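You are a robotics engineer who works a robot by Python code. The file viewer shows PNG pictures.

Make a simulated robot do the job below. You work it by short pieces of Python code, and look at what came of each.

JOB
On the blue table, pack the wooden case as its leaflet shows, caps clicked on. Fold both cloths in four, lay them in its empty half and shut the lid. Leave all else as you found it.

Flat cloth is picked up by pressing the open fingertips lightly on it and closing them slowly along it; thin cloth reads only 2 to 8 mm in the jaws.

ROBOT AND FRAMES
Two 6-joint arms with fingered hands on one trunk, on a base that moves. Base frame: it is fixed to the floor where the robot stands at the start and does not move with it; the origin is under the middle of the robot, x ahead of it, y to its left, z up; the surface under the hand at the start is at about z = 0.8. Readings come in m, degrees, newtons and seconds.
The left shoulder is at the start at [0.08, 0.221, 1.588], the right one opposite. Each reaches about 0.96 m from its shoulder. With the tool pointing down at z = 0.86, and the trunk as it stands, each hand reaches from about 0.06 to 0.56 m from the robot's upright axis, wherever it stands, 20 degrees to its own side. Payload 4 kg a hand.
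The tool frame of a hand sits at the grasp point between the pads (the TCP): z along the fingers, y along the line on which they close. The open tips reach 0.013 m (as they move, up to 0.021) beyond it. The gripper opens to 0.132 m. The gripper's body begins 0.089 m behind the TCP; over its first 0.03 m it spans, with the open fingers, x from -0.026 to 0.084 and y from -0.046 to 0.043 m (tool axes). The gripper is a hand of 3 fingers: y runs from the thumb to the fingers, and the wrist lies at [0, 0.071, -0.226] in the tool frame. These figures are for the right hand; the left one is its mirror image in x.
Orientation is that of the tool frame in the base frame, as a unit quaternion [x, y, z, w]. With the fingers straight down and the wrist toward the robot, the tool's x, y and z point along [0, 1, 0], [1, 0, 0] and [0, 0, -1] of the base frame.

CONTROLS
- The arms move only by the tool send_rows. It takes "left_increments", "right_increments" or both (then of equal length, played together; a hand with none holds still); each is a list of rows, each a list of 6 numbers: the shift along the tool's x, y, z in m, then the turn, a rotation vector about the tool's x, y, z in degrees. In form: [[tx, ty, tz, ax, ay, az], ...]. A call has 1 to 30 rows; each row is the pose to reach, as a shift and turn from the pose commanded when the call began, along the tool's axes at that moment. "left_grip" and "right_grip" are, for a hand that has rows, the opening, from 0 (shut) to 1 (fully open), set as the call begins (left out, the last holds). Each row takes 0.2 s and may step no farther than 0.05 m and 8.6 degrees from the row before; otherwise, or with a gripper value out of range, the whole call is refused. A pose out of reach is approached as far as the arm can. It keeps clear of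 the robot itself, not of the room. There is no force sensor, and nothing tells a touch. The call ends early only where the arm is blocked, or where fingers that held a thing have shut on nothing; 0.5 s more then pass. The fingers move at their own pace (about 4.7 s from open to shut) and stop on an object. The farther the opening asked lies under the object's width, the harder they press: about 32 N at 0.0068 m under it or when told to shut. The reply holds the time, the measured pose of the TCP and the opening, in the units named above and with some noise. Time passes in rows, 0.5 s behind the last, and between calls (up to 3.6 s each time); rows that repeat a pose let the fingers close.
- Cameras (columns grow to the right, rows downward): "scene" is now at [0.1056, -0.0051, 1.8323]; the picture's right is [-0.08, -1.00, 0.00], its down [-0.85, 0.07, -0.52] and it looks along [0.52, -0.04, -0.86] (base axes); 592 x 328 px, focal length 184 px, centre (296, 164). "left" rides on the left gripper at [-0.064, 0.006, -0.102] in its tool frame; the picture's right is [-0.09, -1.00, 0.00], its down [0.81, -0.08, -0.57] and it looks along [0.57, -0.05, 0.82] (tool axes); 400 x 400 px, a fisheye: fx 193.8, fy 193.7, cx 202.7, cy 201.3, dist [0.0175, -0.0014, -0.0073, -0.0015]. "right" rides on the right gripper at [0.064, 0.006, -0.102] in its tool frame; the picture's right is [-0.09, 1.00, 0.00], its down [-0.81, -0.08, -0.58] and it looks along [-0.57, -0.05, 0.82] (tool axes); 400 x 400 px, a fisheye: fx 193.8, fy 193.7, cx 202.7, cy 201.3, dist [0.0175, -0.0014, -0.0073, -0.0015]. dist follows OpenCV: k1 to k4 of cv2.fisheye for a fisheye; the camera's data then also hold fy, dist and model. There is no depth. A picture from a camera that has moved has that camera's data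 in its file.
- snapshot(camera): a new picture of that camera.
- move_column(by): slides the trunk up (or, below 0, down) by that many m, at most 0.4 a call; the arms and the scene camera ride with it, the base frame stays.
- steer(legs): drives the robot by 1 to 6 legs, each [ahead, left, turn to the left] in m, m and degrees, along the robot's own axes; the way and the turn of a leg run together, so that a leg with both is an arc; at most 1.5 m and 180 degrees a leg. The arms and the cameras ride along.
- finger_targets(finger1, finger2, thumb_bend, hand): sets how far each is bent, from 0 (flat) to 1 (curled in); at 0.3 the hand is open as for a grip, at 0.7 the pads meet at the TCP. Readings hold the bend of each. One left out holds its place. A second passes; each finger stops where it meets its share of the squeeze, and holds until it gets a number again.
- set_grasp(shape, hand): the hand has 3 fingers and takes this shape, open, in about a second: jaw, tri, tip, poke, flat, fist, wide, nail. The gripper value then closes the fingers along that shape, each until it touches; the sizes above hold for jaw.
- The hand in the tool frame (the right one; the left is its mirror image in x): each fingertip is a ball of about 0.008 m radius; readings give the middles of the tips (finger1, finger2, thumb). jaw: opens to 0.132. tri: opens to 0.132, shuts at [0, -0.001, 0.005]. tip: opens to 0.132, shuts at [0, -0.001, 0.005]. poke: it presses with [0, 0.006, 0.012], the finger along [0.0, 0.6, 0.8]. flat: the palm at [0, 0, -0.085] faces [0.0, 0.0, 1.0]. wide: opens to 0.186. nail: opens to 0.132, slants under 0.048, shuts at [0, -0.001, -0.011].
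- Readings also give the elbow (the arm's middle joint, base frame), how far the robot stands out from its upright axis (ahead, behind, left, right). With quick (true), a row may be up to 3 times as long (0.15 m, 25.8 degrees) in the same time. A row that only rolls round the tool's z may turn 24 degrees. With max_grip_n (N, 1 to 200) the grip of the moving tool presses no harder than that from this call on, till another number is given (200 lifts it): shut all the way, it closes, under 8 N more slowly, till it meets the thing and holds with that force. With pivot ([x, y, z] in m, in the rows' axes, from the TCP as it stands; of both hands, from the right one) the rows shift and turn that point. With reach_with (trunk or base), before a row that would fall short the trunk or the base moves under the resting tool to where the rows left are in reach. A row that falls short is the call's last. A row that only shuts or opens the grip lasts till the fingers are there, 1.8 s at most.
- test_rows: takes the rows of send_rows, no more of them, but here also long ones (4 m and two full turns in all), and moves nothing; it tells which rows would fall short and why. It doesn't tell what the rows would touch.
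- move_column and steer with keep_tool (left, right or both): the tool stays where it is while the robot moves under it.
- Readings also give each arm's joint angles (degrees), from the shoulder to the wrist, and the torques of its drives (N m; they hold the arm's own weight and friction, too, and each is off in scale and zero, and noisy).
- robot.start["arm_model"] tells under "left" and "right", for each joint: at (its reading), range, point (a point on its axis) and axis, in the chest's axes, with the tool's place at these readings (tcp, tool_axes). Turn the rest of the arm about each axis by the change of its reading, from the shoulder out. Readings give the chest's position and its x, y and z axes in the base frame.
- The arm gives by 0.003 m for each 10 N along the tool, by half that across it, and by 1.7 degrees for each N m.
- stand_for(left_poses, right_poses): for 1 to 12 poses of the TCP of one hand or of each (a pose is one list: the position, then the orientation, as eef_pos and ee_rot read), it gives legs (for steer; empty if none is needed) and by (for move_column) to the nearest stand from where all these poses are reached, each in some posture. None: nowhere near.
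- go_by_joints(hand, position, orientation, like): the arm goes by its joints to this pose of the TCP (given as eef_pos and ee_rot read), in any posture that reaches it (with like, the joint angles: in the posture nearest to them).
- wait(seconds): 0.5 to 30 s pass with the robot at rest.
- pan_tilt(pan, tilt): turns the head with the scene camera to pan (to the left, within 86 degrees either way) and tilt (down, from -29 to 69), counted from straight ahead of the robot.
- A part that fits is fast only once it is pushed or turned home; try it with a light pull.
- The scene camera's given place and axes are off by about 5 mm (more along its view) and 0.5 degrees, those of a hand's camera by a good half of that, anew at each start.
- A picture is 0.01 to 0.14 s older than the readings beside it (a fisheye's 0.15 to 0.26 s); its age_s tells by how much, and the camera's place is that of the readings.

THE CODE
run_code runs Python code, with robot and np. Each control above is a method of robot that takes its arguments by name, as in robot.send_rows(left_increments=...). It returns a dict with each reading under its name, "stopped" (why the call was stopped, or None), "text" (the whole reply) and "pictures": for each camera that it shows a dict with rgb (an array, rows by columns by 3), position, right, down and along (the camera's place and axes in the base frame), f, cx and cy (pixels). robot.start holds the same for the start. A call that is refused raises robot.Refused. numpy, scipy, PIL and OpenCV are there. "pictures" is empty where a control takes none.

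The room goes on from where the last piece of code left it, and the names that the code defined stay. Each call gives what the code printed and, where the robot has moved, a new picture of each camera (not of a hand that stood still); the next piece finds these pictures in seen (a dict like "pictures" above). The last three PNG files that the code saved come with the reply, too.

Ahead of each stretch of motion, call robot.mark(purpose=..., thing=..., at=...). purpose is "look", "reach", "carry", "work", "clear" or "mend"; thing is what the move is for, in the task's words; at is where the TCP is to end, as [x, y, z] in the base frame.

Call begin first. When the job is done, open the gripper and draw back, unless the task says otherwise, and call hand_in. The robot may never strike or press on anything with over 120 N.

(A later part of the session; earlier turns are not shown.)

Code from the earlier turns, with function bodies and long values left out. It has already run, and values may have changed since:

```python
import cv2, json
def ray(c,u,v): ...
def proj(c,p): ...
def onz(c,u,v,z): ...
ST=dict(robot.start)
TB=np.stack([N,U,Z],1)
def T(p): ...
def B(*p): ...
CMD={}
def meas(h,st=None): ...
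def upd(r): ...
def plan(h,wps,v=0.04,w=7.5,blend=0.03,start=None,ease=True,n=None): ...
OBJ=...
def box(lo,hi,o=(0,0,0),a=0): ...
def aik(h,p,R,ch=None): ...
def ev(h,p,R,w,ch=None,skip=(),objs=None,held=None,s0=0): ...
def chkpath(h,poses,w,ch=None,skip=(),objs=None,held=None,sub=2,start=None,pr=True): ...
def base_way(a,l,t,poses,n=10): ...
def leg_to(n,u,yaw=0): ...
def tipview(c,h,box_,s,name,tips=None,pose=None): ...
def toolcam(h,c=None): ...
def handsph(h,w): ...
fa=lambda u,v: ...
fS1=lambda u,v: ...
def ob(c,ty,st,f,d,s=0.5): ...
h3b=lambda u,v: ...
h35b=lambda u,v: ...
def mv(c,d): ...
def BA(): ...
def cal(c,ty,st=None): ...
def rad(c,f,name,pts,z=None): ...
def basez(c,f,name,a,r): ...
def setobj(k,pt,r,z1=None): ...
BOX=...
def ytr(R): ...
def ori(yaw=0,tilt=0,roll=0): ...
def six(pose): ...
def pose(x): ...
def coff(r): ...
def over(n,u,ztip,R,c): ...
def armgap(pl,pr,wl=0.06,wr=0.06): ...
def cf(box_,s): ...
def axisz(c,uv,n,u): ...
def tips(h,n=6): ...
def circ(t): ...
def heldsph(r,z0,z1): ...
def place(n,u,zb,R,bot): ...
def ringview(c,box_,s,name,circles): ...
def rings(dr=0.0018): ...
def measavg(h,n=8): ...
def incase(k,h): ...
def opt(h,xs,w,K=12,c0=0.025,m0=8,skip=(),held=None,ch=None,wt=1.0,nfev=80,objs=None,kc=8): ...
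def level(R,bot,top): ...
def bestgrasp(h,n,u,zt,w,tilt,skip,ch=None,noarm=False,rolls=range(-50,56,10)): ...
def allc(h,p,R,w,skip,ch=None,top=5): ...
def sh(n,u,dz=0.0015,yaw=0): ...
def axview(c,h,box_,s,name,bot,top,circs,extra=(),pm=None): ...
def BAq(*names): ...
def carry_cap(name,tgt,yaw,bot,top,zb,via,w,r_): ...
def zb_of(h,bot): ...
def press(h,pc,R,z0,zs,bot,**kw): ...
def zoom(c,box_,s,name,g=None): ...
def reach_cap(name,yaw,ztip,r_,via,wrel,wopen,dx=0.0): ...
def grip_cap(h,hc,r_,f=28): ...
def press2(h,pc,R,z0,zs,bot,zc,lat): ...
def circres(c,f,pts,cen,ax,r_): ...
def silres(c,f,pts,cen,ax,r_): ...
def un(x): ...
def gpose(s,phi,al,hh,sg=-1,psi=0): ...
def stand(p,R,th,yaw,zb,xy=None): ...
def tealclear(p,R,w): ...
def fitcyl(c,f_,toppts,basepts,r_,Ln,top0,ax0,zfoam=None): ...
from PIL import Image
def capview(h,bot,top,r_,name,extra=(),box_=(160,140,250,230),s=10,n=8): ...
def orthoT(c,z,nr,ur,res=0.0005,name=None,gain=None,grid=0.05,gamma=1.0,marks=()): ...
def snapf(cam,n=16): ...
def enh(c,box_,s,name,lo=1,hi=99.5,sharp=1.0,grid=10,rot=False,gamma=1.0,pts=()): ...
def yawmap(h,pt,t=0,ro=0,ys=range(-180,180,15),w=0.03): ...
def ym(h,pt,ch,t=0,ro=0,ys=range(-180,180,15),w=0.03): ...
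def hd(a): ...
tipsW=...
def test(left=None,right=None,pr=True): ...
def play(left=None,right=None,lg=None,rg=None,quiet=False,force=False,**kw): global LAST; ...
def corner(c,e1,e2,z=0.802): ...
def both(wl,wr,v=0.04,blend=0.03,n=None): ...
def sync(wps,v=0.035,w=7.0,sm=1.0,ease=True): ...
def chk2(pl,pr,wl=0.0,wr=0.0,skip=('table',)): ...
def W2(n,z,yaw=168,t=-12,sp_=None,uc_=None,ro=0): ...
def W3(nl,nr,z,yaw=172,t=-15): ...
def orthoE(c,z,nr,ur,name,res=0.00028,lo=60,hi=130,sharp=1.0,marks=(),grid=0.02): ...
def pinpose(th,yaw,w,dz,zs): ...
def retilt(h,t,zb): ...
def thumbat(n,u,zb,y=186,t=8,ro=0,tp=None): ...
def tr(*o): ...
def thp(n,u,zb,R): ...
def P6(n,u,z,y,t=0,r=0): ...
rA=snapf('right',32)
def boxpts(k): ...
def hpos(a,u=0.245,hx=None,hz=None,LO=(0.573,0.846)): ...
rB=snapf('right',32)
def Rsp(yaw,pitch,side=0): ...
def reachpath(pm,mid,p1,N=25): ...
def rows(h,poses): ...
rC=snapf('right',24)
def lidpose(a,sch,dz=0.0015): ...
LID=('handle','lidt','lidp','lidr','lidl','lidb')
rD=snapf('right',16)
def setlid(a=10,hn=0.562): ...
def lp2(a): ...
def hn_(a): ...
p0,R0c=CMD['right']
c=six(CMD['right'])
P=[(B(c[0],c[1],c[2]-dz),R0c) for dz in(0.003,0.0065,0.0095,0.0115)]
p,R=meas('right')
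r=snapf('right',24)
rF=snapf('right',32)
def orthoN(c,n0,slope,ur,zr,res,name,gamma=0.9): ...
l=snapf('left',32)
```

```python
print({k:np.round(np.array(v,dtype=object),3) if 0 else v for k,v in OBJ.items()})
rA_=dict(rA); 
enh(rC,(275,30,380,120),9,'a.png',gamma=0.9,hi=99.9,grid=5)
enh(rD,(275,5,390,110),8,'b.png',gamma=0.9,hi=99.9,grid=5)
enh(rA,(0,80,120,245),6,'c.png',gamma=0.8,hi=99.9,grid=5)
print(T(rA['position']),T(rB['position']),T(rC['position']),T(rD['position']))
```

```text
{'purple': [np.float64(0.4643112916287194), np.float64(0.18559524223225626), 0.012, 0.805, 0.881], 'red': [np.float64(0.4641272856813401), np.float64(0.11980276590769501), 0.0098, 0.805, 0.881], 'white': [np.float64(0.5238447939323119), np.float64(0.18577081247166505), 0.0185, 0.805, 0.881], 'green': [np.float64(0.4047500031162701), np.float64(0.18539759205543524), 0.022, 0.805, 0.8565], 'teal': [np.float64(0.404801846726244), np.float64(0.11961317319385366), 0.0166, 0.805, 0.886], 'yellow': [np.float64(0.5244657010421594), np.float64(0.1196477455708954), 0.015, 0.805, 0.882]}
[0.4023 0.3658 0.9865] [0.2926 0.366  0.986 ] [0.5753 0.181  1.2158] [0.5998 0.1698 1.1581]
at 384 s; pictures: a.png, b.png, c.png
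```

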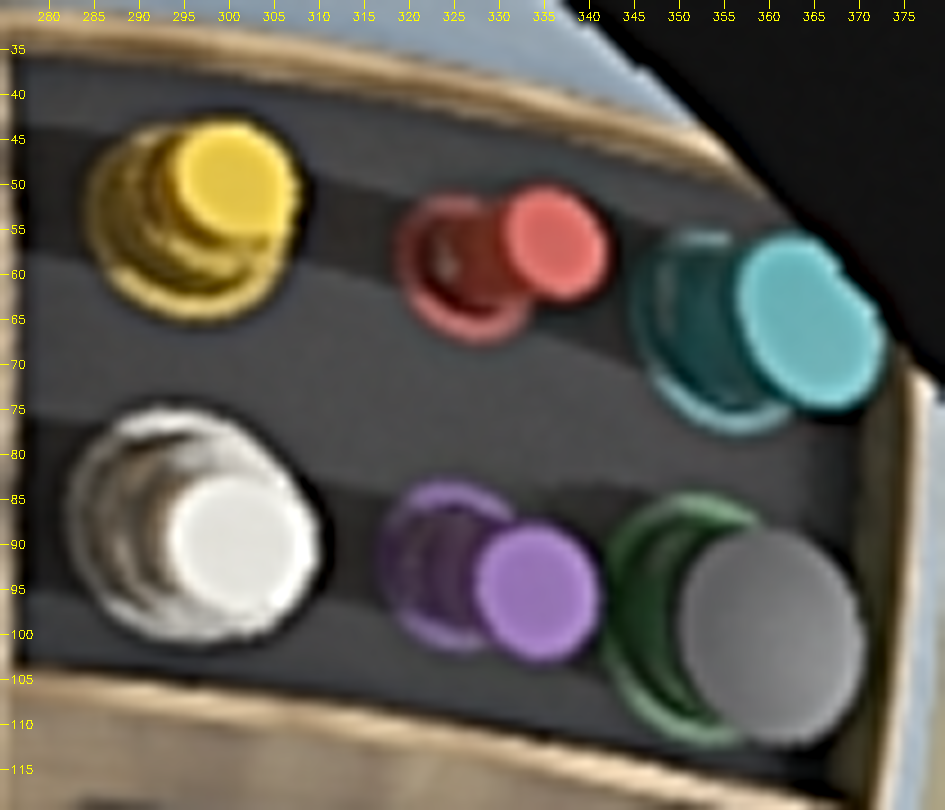

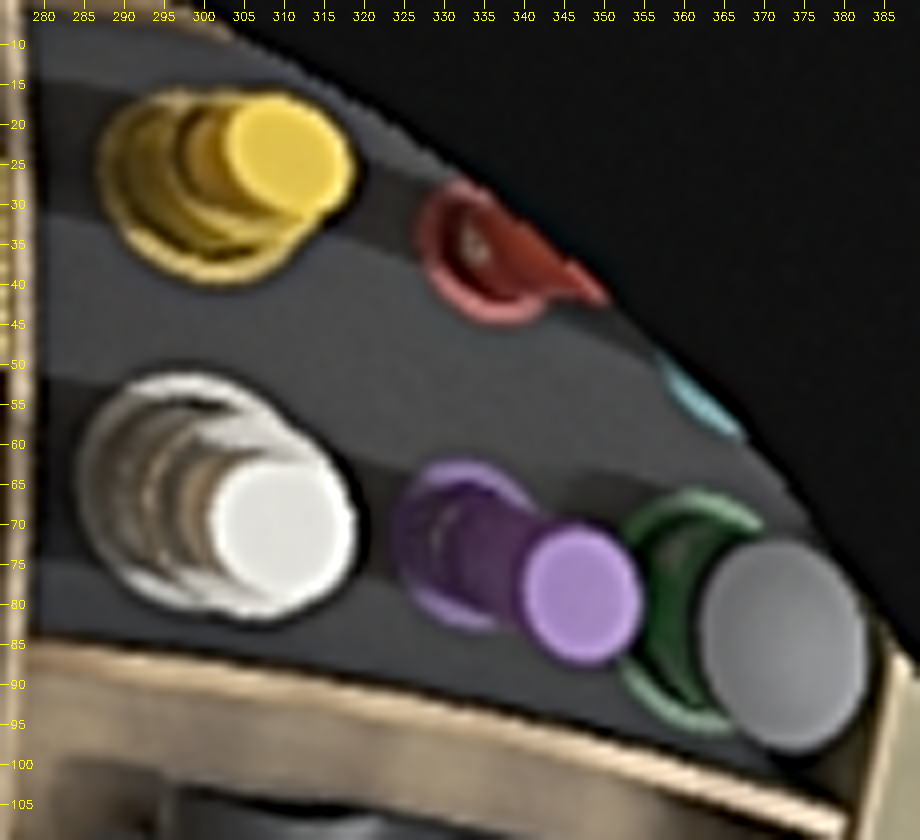

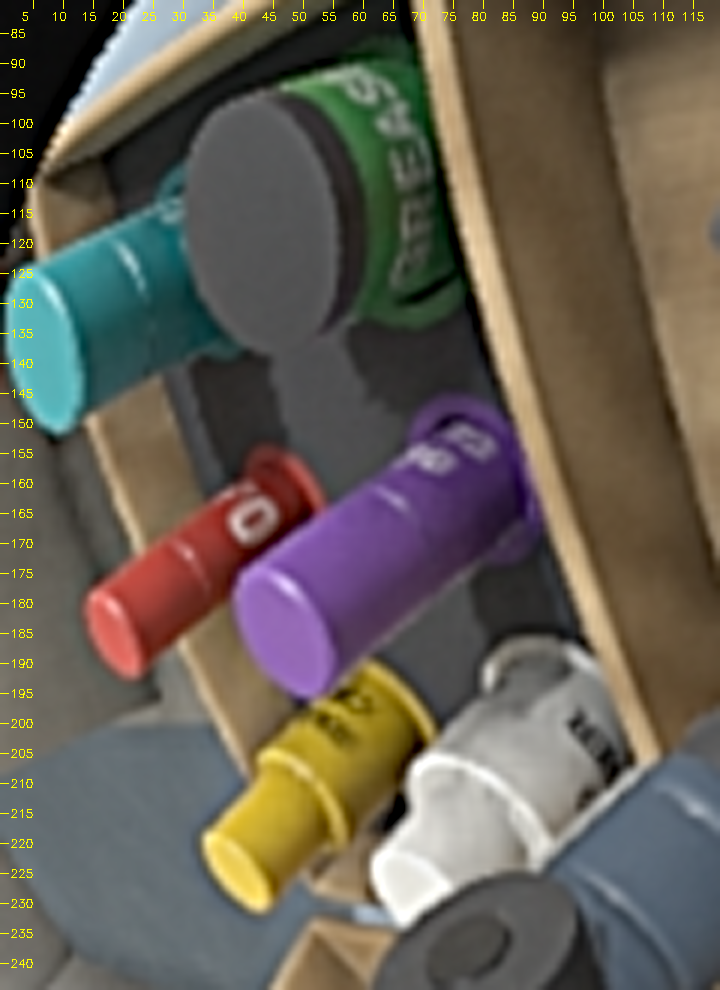

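```python
for nm,a,b in(('teal',(7,137.5),(364.5,65.5)),('red',(19,185),(336.3,56.5)),('purple',(47,185),(334.3,95.3)),('yellow',(39,224.5),(300.7,49.5)),('white',(68,228),(301,90)),('green',(43.5,117),(360.3,100.3))):
    print(nm,tr((rA,*a),(rC,*b)))
for nm,px in(('case foot back',(154,304.3)),('gap back',(152.5,316.3)),('lid top back',(151.3,330.5)),('gap mid',(139,312.7))):
    o,d=l['position'],None
    P1=onz(l,*px,0.5); d=T(P1)-T(o); k=(0.412-T(o)[1])/d[1]; print(nm,(T(o)+k*d).round(4))
enh(l,(130,292,160,338),20,'c.png',gamma=0.6,hi=60,grid=5)
```

```text
teal (array([0.398, 0.129, 0.87 ]), [0.0014, 0.0014])
red (array([0.456, 0.128, 0.878]), [0.0013, 0.0013])
purple (array([0.459, 0.195, 0.881]), [0.0009, 0.0009])
yellow (array([0.516, 0.126, 0.88 ]), [0.0007, 0.0007])
white (array([0.515, 0.194, 0.881]), [0.001, 0.001])
green (array([0.397, 0.195, 0.856]), [0.0014, 0.0014])
case foot back [0.5544 0.412  0.8009]
gap back [0.5555 0.412  0.8441]
lid top back [0.5583 0.412  0.8924]
gap mid [0.5066 0.412  0.8493]
at 384 s; pictures: c.png
```

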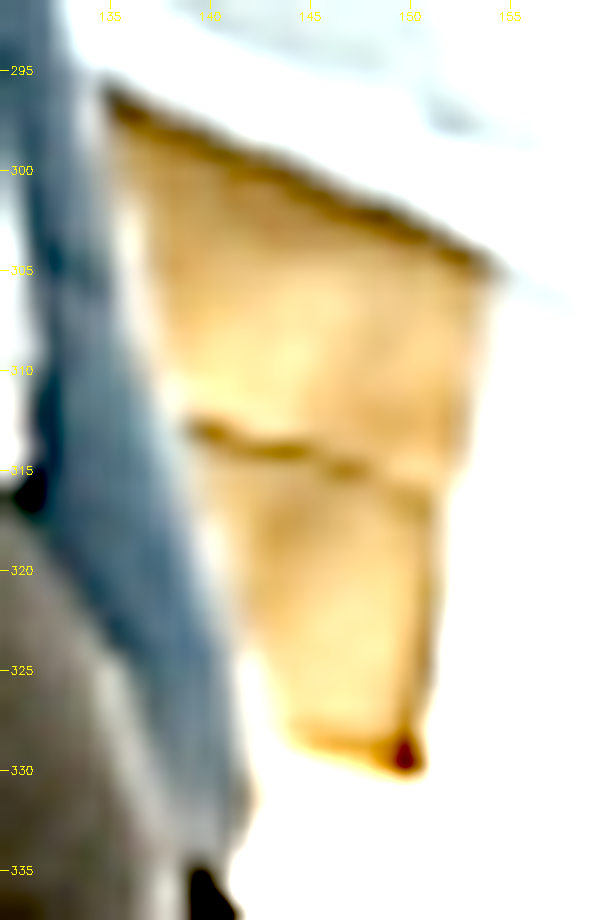

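```python
c=six(meas('right')); Rc=CMD['right'][1]; print(c)
setlid(-88,0.557)
BOX['lidp']=box((0.354,0.085,0.855),(0.558,0.412,0.902))
bar=np.array([0.3255,0.879])
rel=[(0.340,0.869),(0.338,0.874),(0.337,0.8765),(0.3355,0.878),(0.334,0.879),(0.332,0.880),(0.328,0.8825),(0.320,0.8875),(0.309,0.896)]
P1=[(B(n,c[1],z),Rc) for n,z in rel]
Rp=ori(180,-22,-11)
P2=plan('right',[(B(0.305,c[1],0.935),ori(180,-45,-11)),(B(0.36,0.249,0.945),ori(180,-28,-11)),(B(0.376,0.248,0.924),Rp)],v=0.02,w=6,start=P1[-1],blend=0.025)
P3=[(B(0.376,0.248,z),Rp) for z in(0.915,0.908,0.902,0.897)]
print(chkpath('right',P2,0.03,start=P1[-1])); print(test(right=P1+P2+P3))
```

```text
[   0.342     0.2517    0.8635 -179.4959  -56.7128  -10.6807]
right 8 rows: m12/12handl m15/15handl m19/19handl m25/20handl m33/20lidt m37/9lidt m37/-1lidt m38/-6lidt
(12.1, -0.0063)
True
at 384 s; pictures: scene
```

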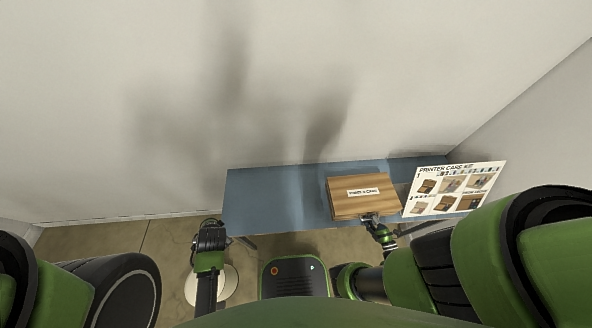

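```python
robot.mark(purpose='clear',thing='lid handle',at=[float(x) for x in P1[-1][0]])
play(right=P1[:2])
play(right=P1[2:],rg=0.25)
print(ST['right_fingertips'])
r=snapf('right',24); enh(r,(60,20,380,320),2.8,'b.png',gamma=0.9,hi=99)
orthoN(r,0.354,-0.015,(0.07,0.43),(0.79,0.93),0.0003,'a.png')
```

```text
right T [0.3391 0.252  0.8737] err [ 0.0011  0.0003 -0.0003] ang 0.2 w 0.0 q [85.5, -16.4, 0.0, 73.9, 93.7, -97.5, 64.1]
right T [0.3101 0.2508 0.8959] err [ 0.0011 -0.0009 -0.0001] ang 0.0 w 0.0323 q [93.8, -18.4, 0.0, 80.0, 90.4, -104.5, 68.4]
[[0.0124, 0.0253, 0.0049], [-0.0121, 0.0239, 0.0056], [0.0004, -0.0256, 0.0035]]
at 388 s; pictures: scene, right, b.png, a.png
```

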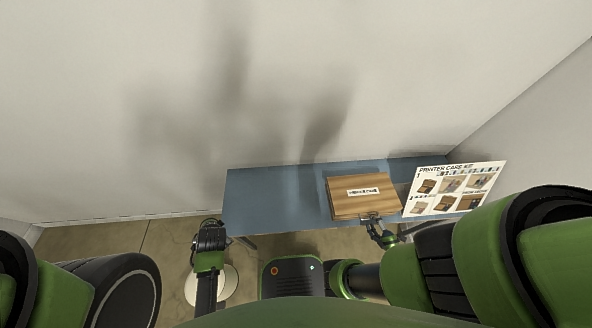

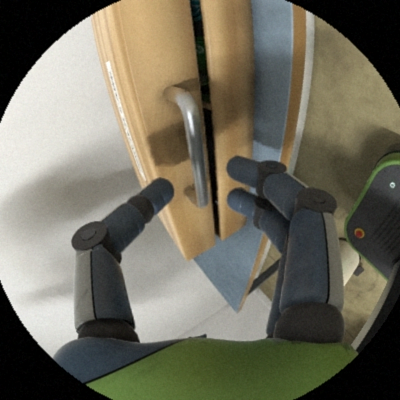

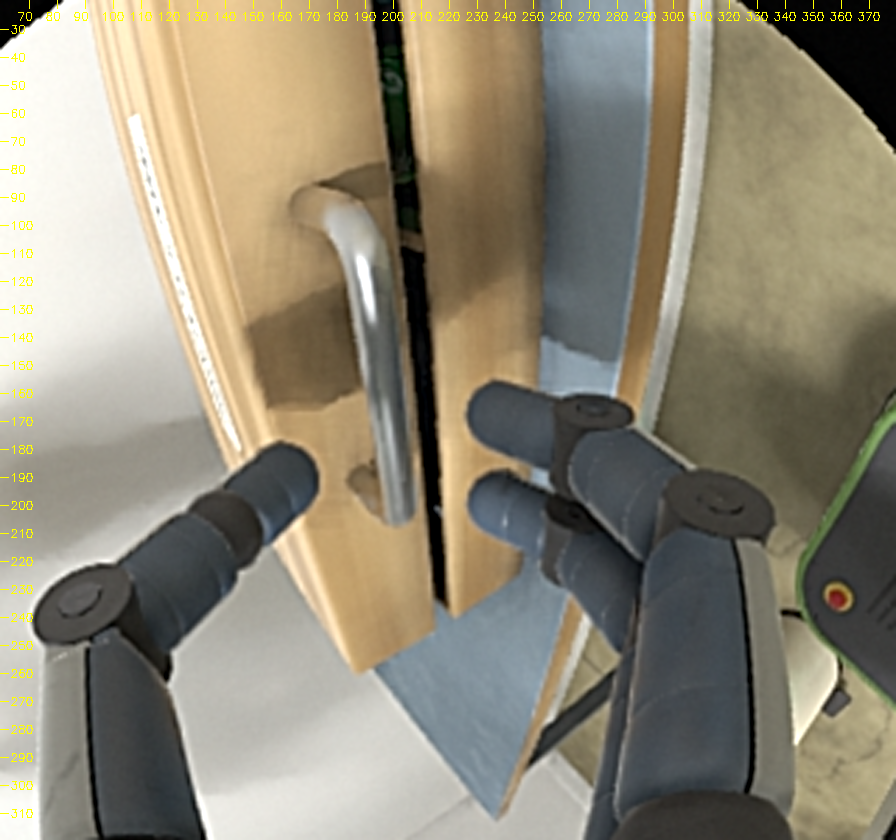

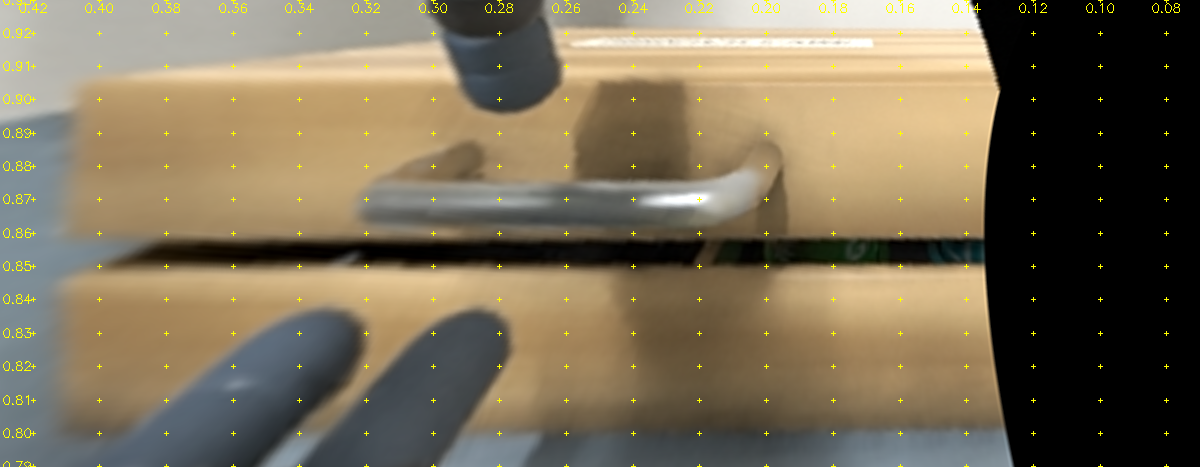

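```python
Rp=ori(180,-18,-9)
P2=plan('right',[(B(0.308,0.251,0.94),ori(180,-45,-11)),(B(0.36,0.248,0.955),ori(180,-26,-10)),(B(0.376,0.246,0.930),Rp)],v=0.018,w=5.5,blend=0.025)
P3=[(B(0.376,0.246,z),Rp) for z in(0.922,0.915,0.909,0.904,0.900,0.898)]
print(len(P2),chkpath('right',P2,0.01))
robot.mark(purpose='work',thing='lid of the case',at=[float(x) for x in P3[-1][0]])
if test(right=P2+P3):
    play(right=P2+P3,rg=0,max_grip_n=32)
    print(ST['right_fingertips'],ST['right_joint torques'],[T(q).round(4) for q in tipsW('right')])
    r=snapf('right',24); enh(r,(100,20,380,320),2.8,'b.png',gamma=0.9,hi=99)
    orthoN(r,0.354,-0.015,(0.07,0.43),(0.79,0.93),0.0003,'a.png'); print(T(r['position']))
```

```text
right 10 rows: m12/6handl m14/9handl m17/17handl m21/25handl m26/31 m33/27lidt m34/24lidt m34/17lidt m35/9lidt m35/5lidt
10 (12.0, 0.005)
right T [0.3779 0.2455 0.9067] err [ 0.0019 -0.0005  0.0087] ang 0.6 w 0.0013 q [54.3, -20.6, 0.0, 106.4, 57.4, -64.2, 110.9]
[[0.012, 0.0007, 0.0], [-0.0113, 0.0019, 0.0021], [0.0, -0.0009, -0.0011]] [1.25, -3.64, 0.61, -0.13, -2.73, 0.21, -0.37] [array([0.3778, 0.2337, 0.9048]), array([0.3762, 0.257 , 0.9057]), array([0.3784, 0.2454, 0.908 ])]
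[0.3413 0.1672 0.9899]
at 392 s; pictures: scene, right, b.png, a.png
```

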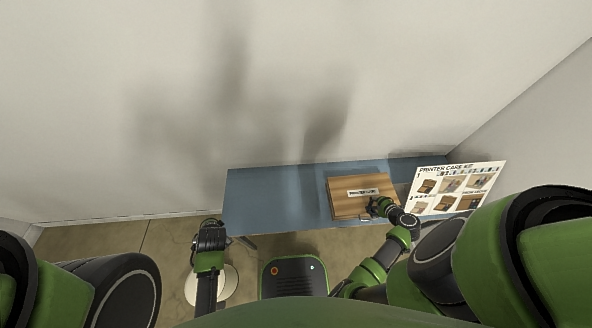

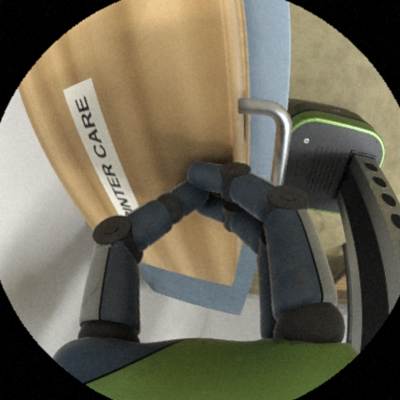

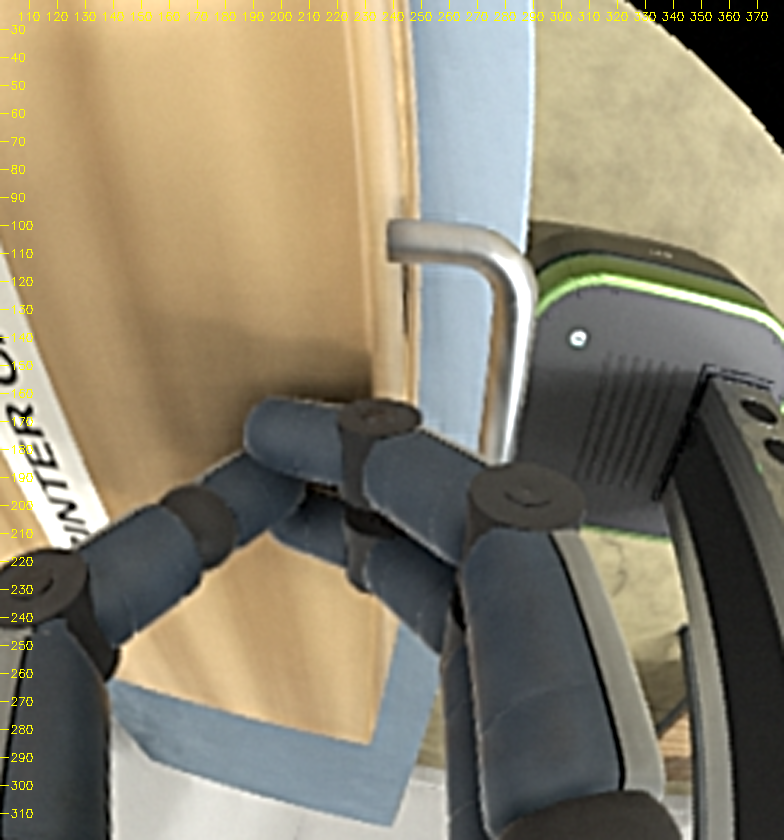

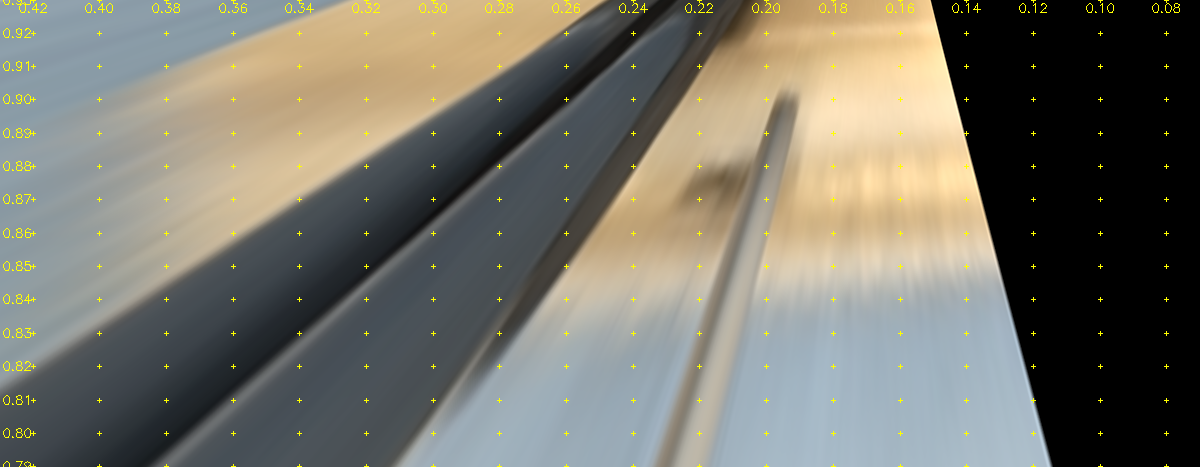

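```python
def lidloc(c,px,lz,a=10.5,H=(0.562,0.849)):
    o=T(c['position']); d=T(onz(c,*px,0.5))-o if T(ray(c,*px))[2]<0 else None
    ez=np.array([np.sin(np.radians(a)),0,np.cos(np.radians(a))]); ex=np.array([np.cos(np.radians(a)),0,-np.sin(np.radians(a))])
    k=0
    for _ in range(3):
        Hh=np.array([H[0]+0.016*((o+k*d)[1]-0.248),0,H[1]]); k=(lz-(o-Hh)@ez)/(d@ez)
    q=o+k*d; return round(float((q-Hh)@ex),4),q.round(3)
enh(rC,(225,0,290,160),6,'a.png',gamma=1.2,hi=99.5,grid=5)
enh(rB,(60,265,280,345),5,'b.png',gamma=1.0,hi=99.5)
for px in((247.5,60),(248,100),(248.3,140)): print(lidloc(rC,px,0.007))
for px in((269.5,60),(269.8,100)): print('rim',lidloc(rC,px,0.007))
```

```text
Traceback (most recent call last):
  File "code256", line 10, in <module>
    for px in((247.5,60),(248,100),(248.3,140)): print(lidloc(rC,px,0.007))
                                                       ~~~~~~^^^^^^^^^^^^^
  File "code256", line 2, in lidloc
    o=T(c['position']); d=T(onz(c,*px,0.5))-o if T(ray(c,*px))[2]<0 else None
                                                 ~~~~~~~~~~~~~^^^
IndexError: index 2 is out of bounds for axis 0 with size 2
at 392 s; pictures: a.png, b.png
```

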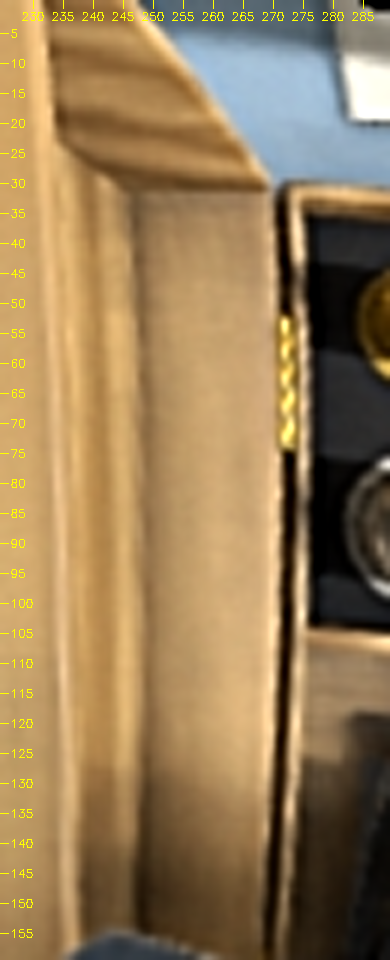

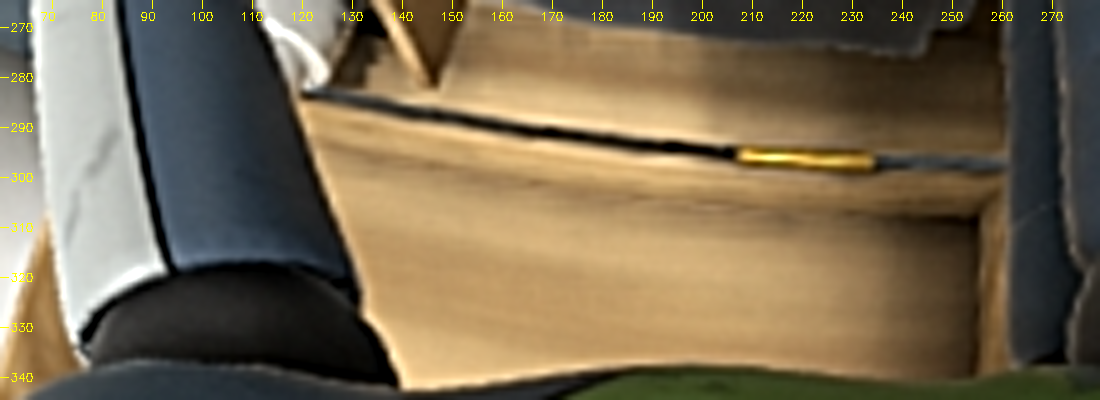

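```python
def lidloc(c,px,lz,a=10.5,H=(0.562,0.849)):
    o=T(c['position']); d=T(onz(c,*px,0.5))-o
    ez=np.array([np.sin(np.radians(a)),0,np.cos(np.radians(a))]); ex=np.array([np.cos(np.radians(a)),0,-np.sin(np.radians(a))]); k=0
    for _ in range(3):
        Hh=np.array([H[0]+0.016*((o+k*d)[1]-0.248),0,H[1]]); k=(lz-(o-Hh)@ez)/(d@ez)
    q=o+k*d; return round(float((q-Hh)@ex),4),q.round(3)
for px in((247.8,60),(248.2,100),(247.8,140)): print('panel',lidloc(rC,px,0.007))
for px in((270.5,60),(270.5,100),(269.3,140)): print('rim',lidloc(rC,px,0.007))
s=snapf('scene',32); enh(s,(318,165,410,230),10,'a.png',gamma=0.8)
l=snapf('left',32); enh(l,(130,292,160,338),20,'c.png',gamma=0.6,hi=60,grid=5)
x=upd(robot.wait(seconds=0.5)); print(six(meas('right')),[T(q).round(4) for q in tipsW('right')])
```

```text
panel (0.0418, array([0.603, 0.146, 0.848]))
panel (0.0429, array([0.605, 0.22 , 0.848]))
panel (0.0432, array([0.607, 0.299, 0.848]))
rim (0.0021, array([0.564, 0.146, 0.855]))
rim (0.0021, array([0.565, 0.218, 0.855]))
rim (0.0009, array([0.565, 0.293, 0.856]))
[   0.3788    0.2455    0.9067 -179.7827  -18.58     -8.6945] [array([0.3787, 0.2337, 0.9048]), array([0.3793, 0.2578, 0.9071]), array([0.3787, 0.2453, 0.9073])]
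at 393 s; pictures: scene, a.png, c.png
```

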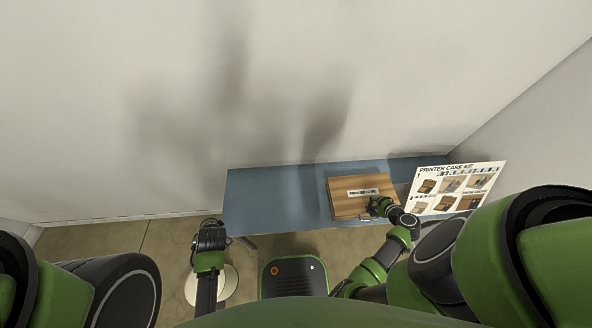

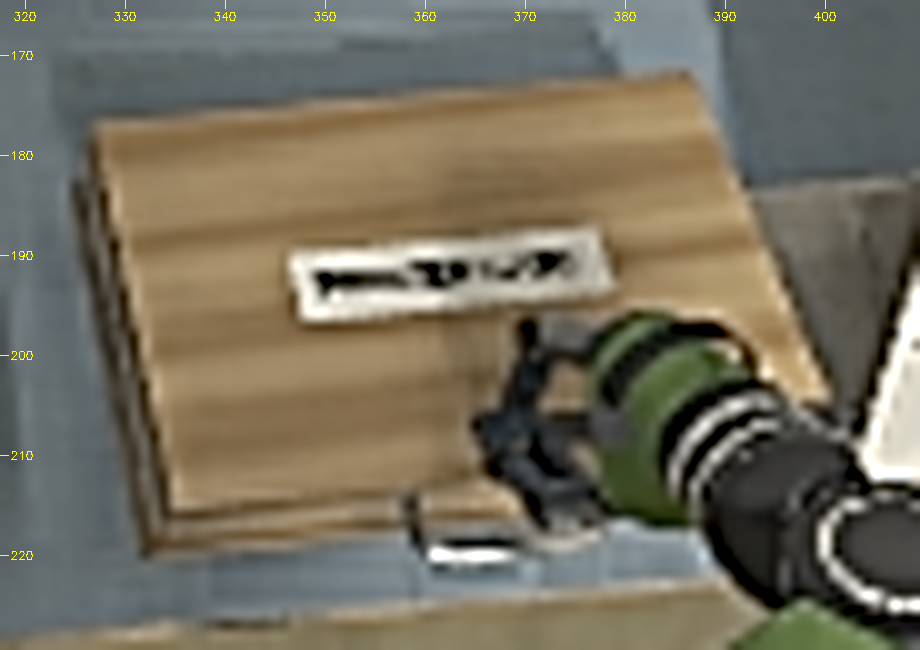

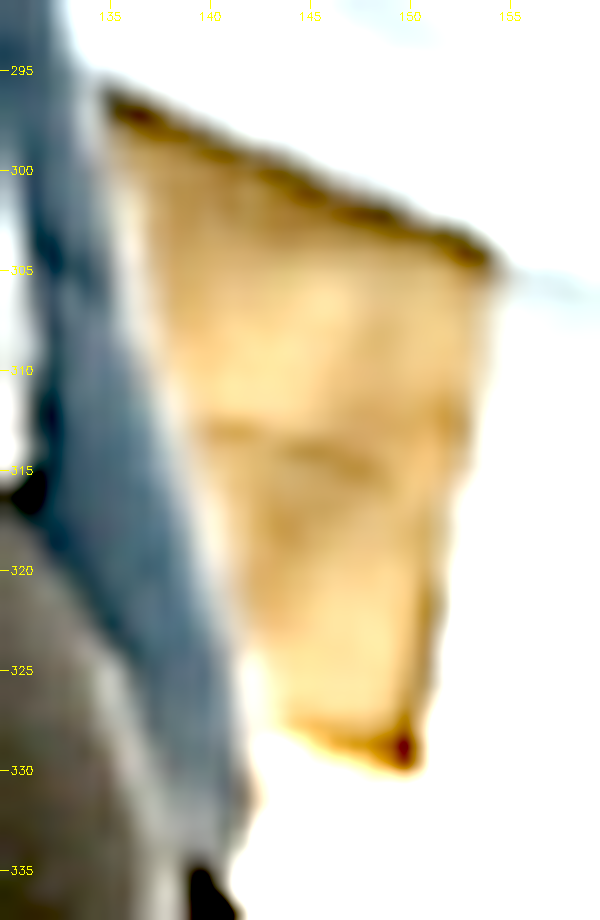

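```python
play(right=[(B(0.3745,0.246,z),Rp) for z in(0.8955,0.893,0.892)])
print(ST['right_fingertips'],ST['right_joint torques'],[T(q).round(4) for q in tipsW('right')])
r2=snapf('right',24); 
print('lid corner',T(onz(r,231.5,285,0.896)).round(4))
enh(r2,(100,20,380,320),2.8,'b.png',gamma=0.9,hi=99)
l=snapf('left',32); enh(l,(130,292,160,338),20,'c.png',gamma=0.6,hi=60,grid=5)
```

```text
right T [0.3787 0.2454 0.9074] err [ 0.0042 -0.0006  0.0154] ang 1.2 w 0.0 q [54.7, -20.4, 0.0, 106.0, 58.3, -64.3, 110.2]
[[0.0121, -0.0009, 0.0011], [-0.0121, -0.0007, 0.0017], [-0.0002, 0.0007, 0.0]] [2.92, -8.78, 0.8, -6.92, -5.28, -0.14, -0.71] [array([0.3806, 0.2336, 0.905 ]), array([0.3793, 0.2576, 0.9078]), array([0.378 , 0.2456, 0.9072])]
lid corner [0.3539 0.4136 0.896 ]
at 394 s; pictures: scene, b.png, c.png
```

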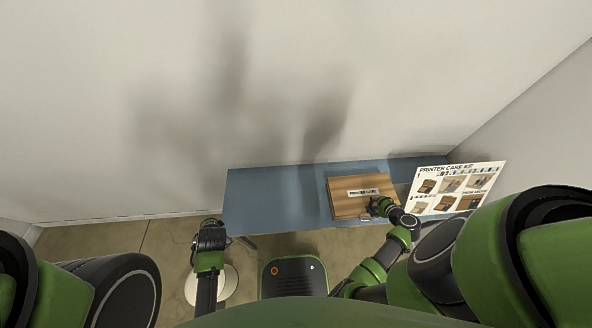

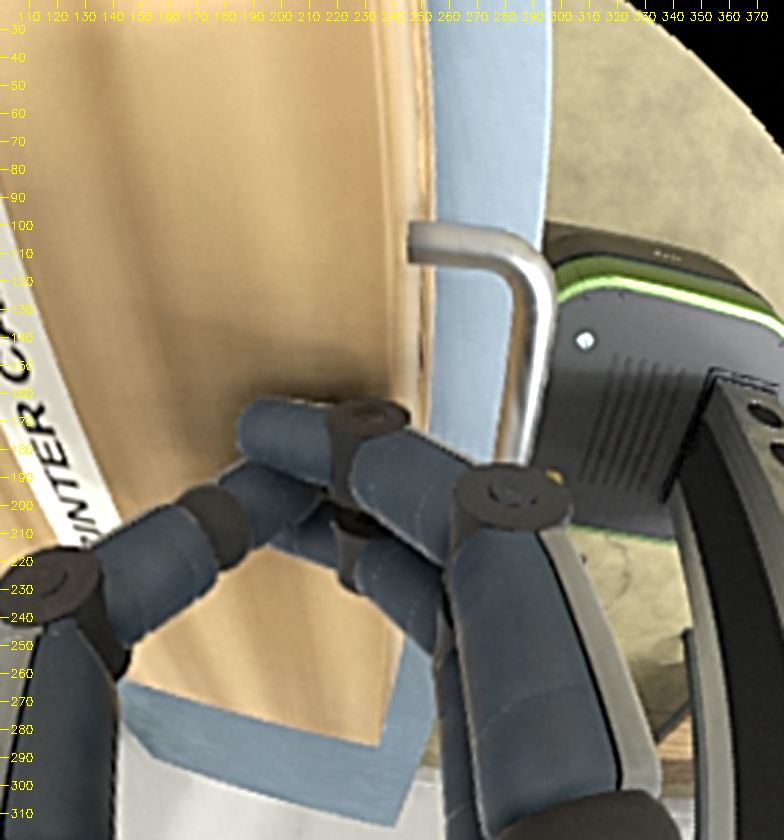

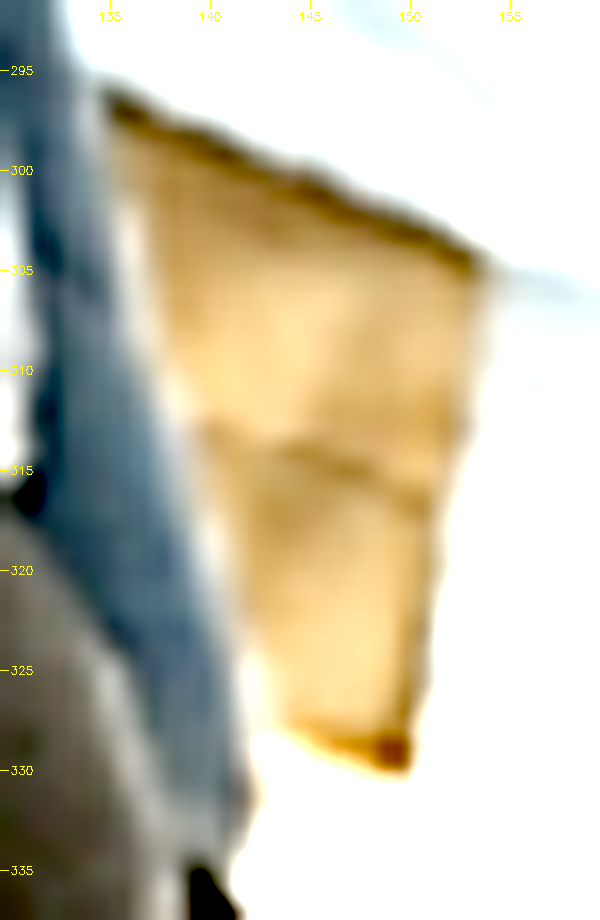

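```python
setlid(-90,0.557); BOX['lidp']=box((0.35,0.085,0.845),(0.558,0.412,0.897))
P=plan('right',[(B(0.376,0.246,0.93),Rp),(B(0.345,0.245,0.965),ori(180,-28,-11)),(B(0.275,0.235,0.955),ori(180,-38,-14))],v=0.022,w=5,blend=0.025)
print(chkpath('right',P,0.04))
robot.mark(purpose='clear',thing='lid of the case',at=[float(x) for x in P[-1][0]])
play(right=P,rg=0.5)
r=snapf('right',32); enh(r,(60,20,380,320),2.8,'b.png',gamma=0.9,hi=99)
print([T(onz(r,*px,0.801)).round(4) for px in((230,60),)],T(r['position']))
orthoN(r,0.351,-0.015,(0.07,0.43),(0.79,0.93),0.0003,'a.png')
s=snapf('scene',32); orthoT(s,0.896,(0.28,0.66),(0.03,0.47),res=0.0005,name='c.png',grid=0.02)
```

```text
right 9 rows: m41/-8handl m38/-7lidp m35/9lidt m34/26lidt m34/41 m27/51 m20/56 m15/63 m13/69
(13.1, -0.0085)
right T [0.2761 0.2352 0.9552] err [0.0011 0.0002 0.0002] ang 0.2 w 0.0663 q [93.6, -22.7, 0.0, 106.1, 77.1, -102.8, 91.5]
[array([0.3405, 0.1845, 0.801 ])] [0.2177 0.1489 1.0155]
at 396 s; pictures: scene, right, b.png, a.png, c.png
```

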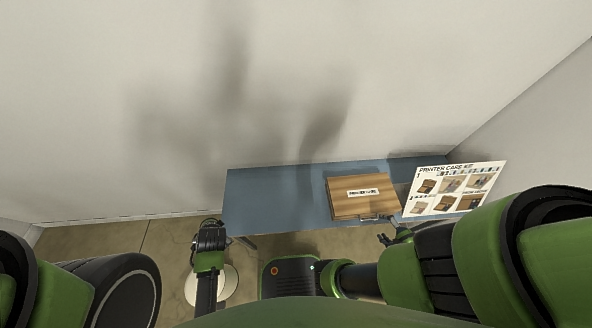

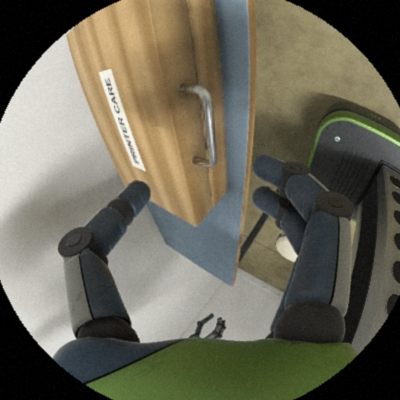

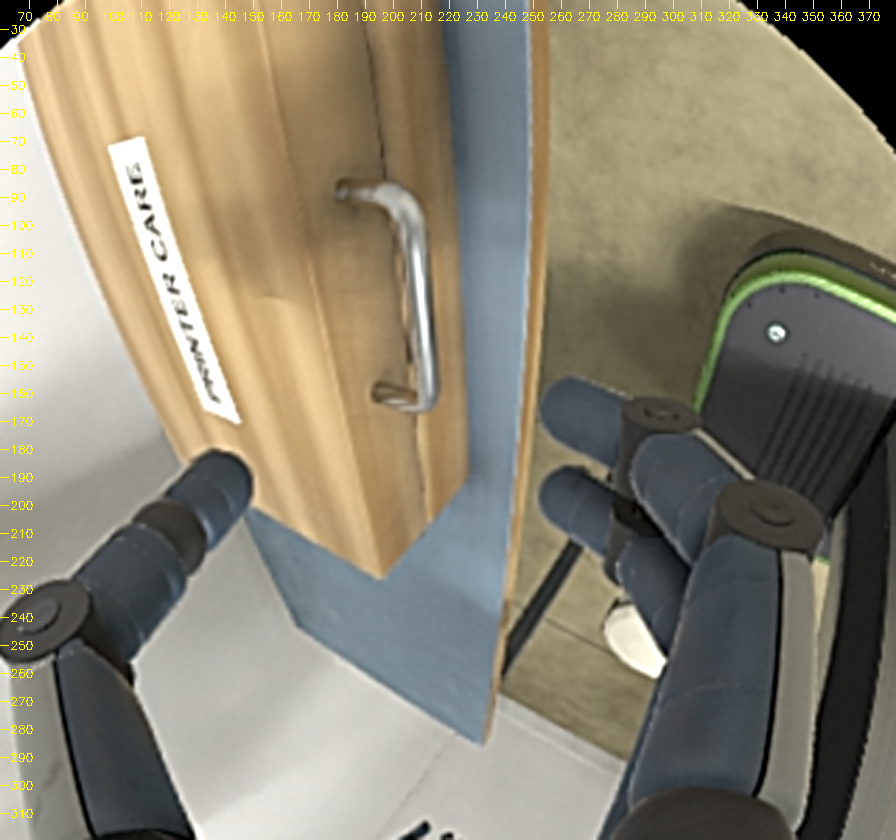

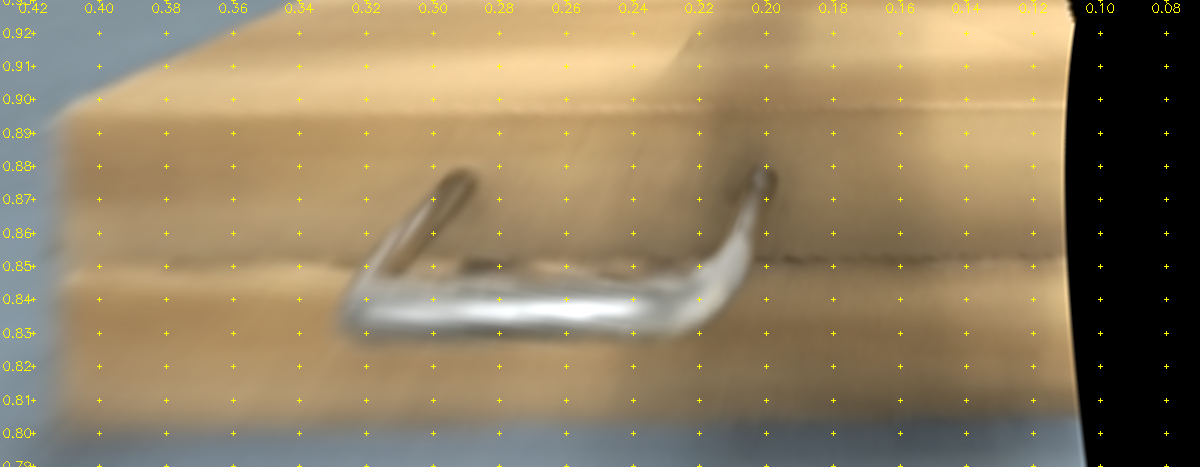

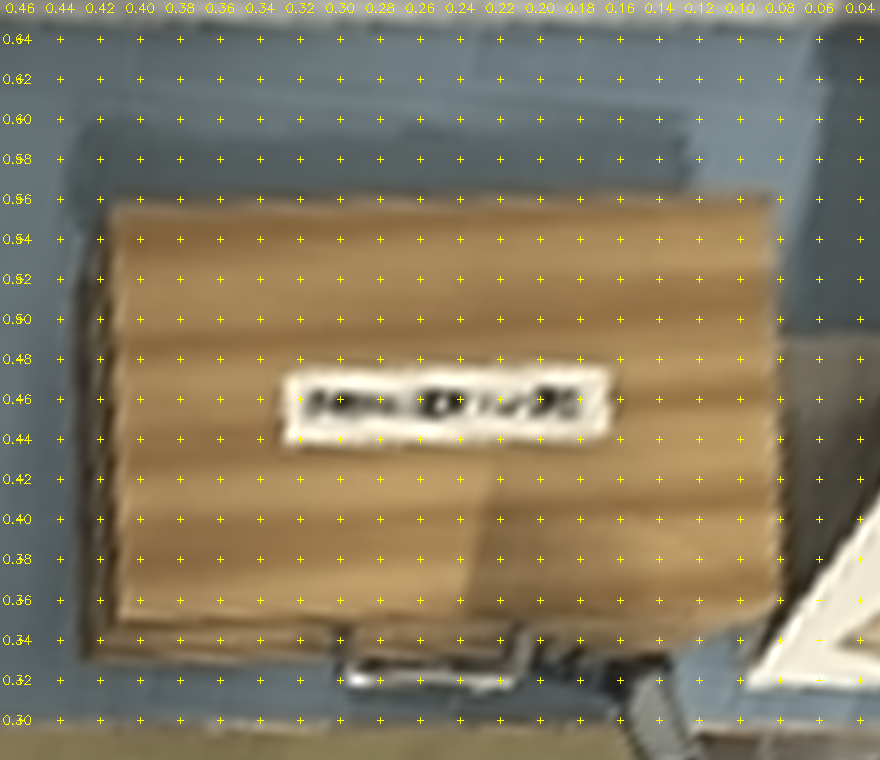

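```python
pr=plan('right',[(B(0.262,0.22,1.03),ori(180,-22,-16))],v=0.02,w=4)
c=six(CMD['left']); pl=plan('left',[(B(c[0],c[1],c[2]+0.03),CMD['left'][1])],v=0.02,n=len(pr))
if chk2(pl,pr,0.1,0.1,skip=()):
    robot.mark(purpose='clear',thing='wooden case',at=[float(x) for x in pr[-1][0]])
    play(pl,pr,lg=0.7,rg=0.8)
s=snapf('scene',32); enh(s,(210,135,520,260),4,'a.png',gamma=0.8)
r=snapf('right',24); enh(r,(80,20,300,260),3.6,'b.png',gamma=0.9)
```

```text
left 6 rows: m14/151 m13/156 m12/162 m11/169 m10/174 m10/178
right 6 rows: m12/87 m13/96 m12/110 m12/122 m11/134 m10/141
gap 0.225 dist [667, 670, 673, 677, 680, 681]
left T [0.2887 0.8996 0.9906] err [-0.0011 -0.0004  0.0003] ang 0.1 w 0.0907 q [3.2, -39.9, 0.0, 137.2, -24.9, -65.4, -138.9]
right T [0.2634 0.2191 1.0299] err [ 0.0014 -0.0009 -0.0001] ang 0.3 w 0.1059 q [86.0, -19.7, 0.0, 124.2, 66.0, -104.8, 115.7]
at 398 s; pictures: scene, right, left, a.png, b.png
```

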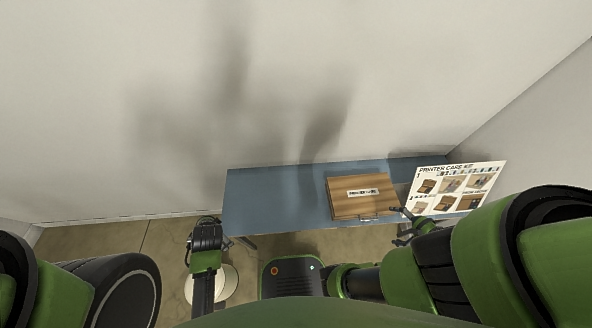

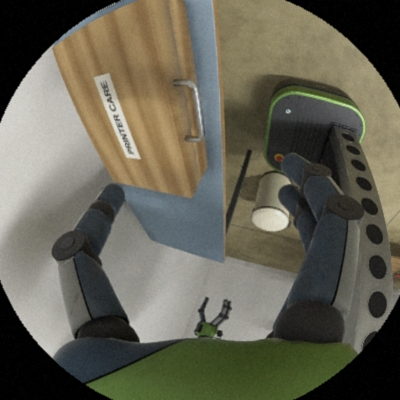

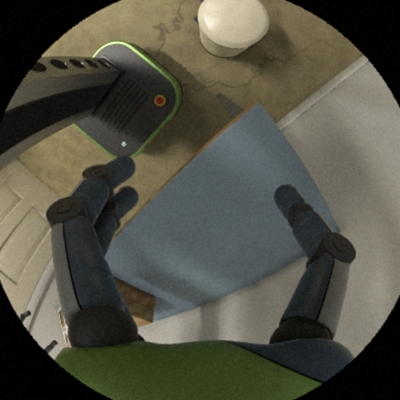

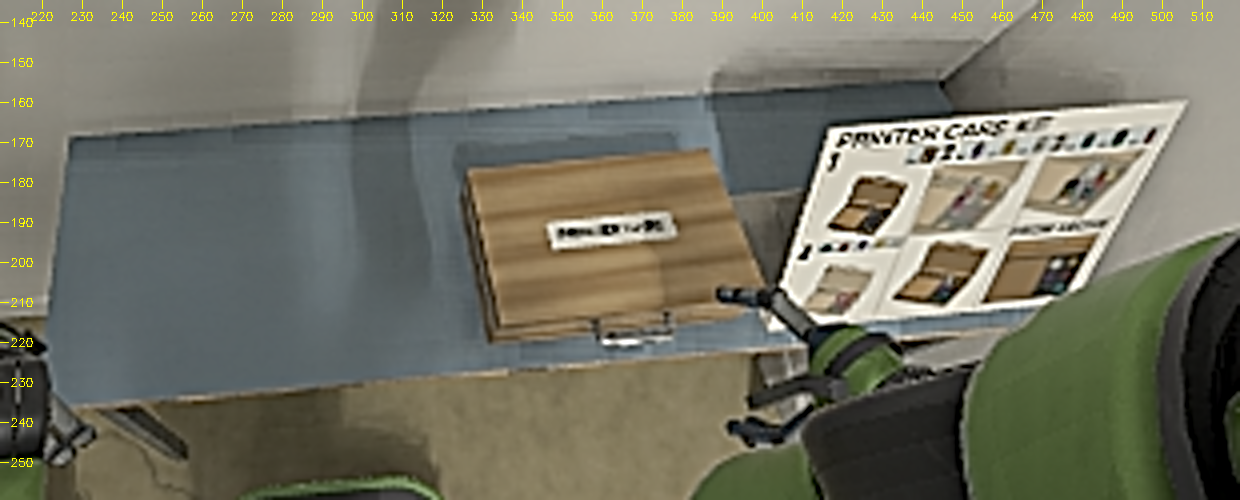

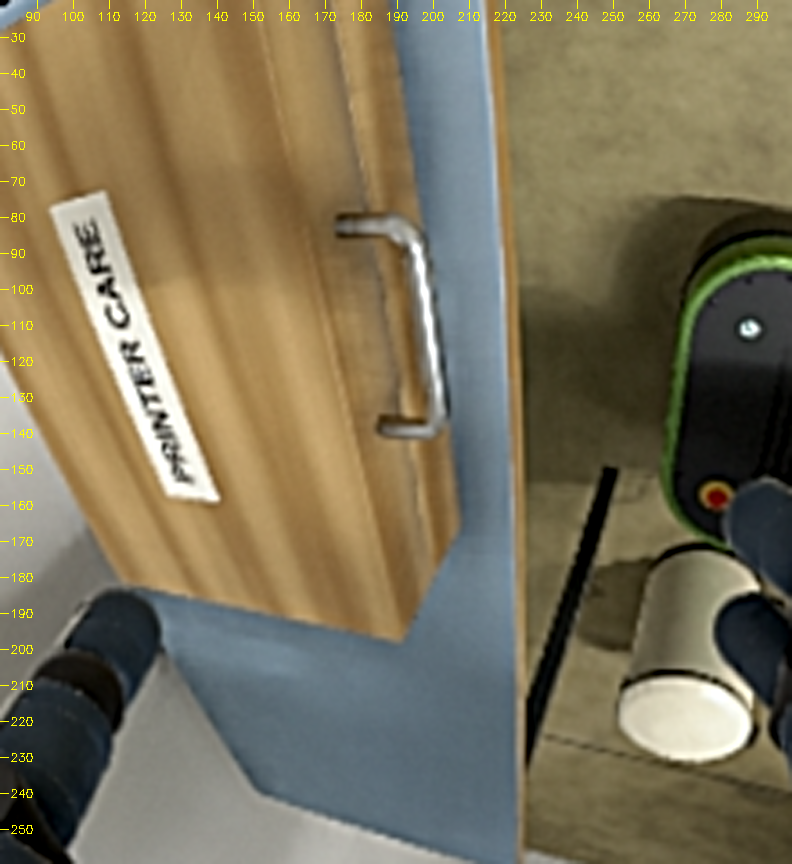

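Request:
hand_in()

```text
Handed in.
```

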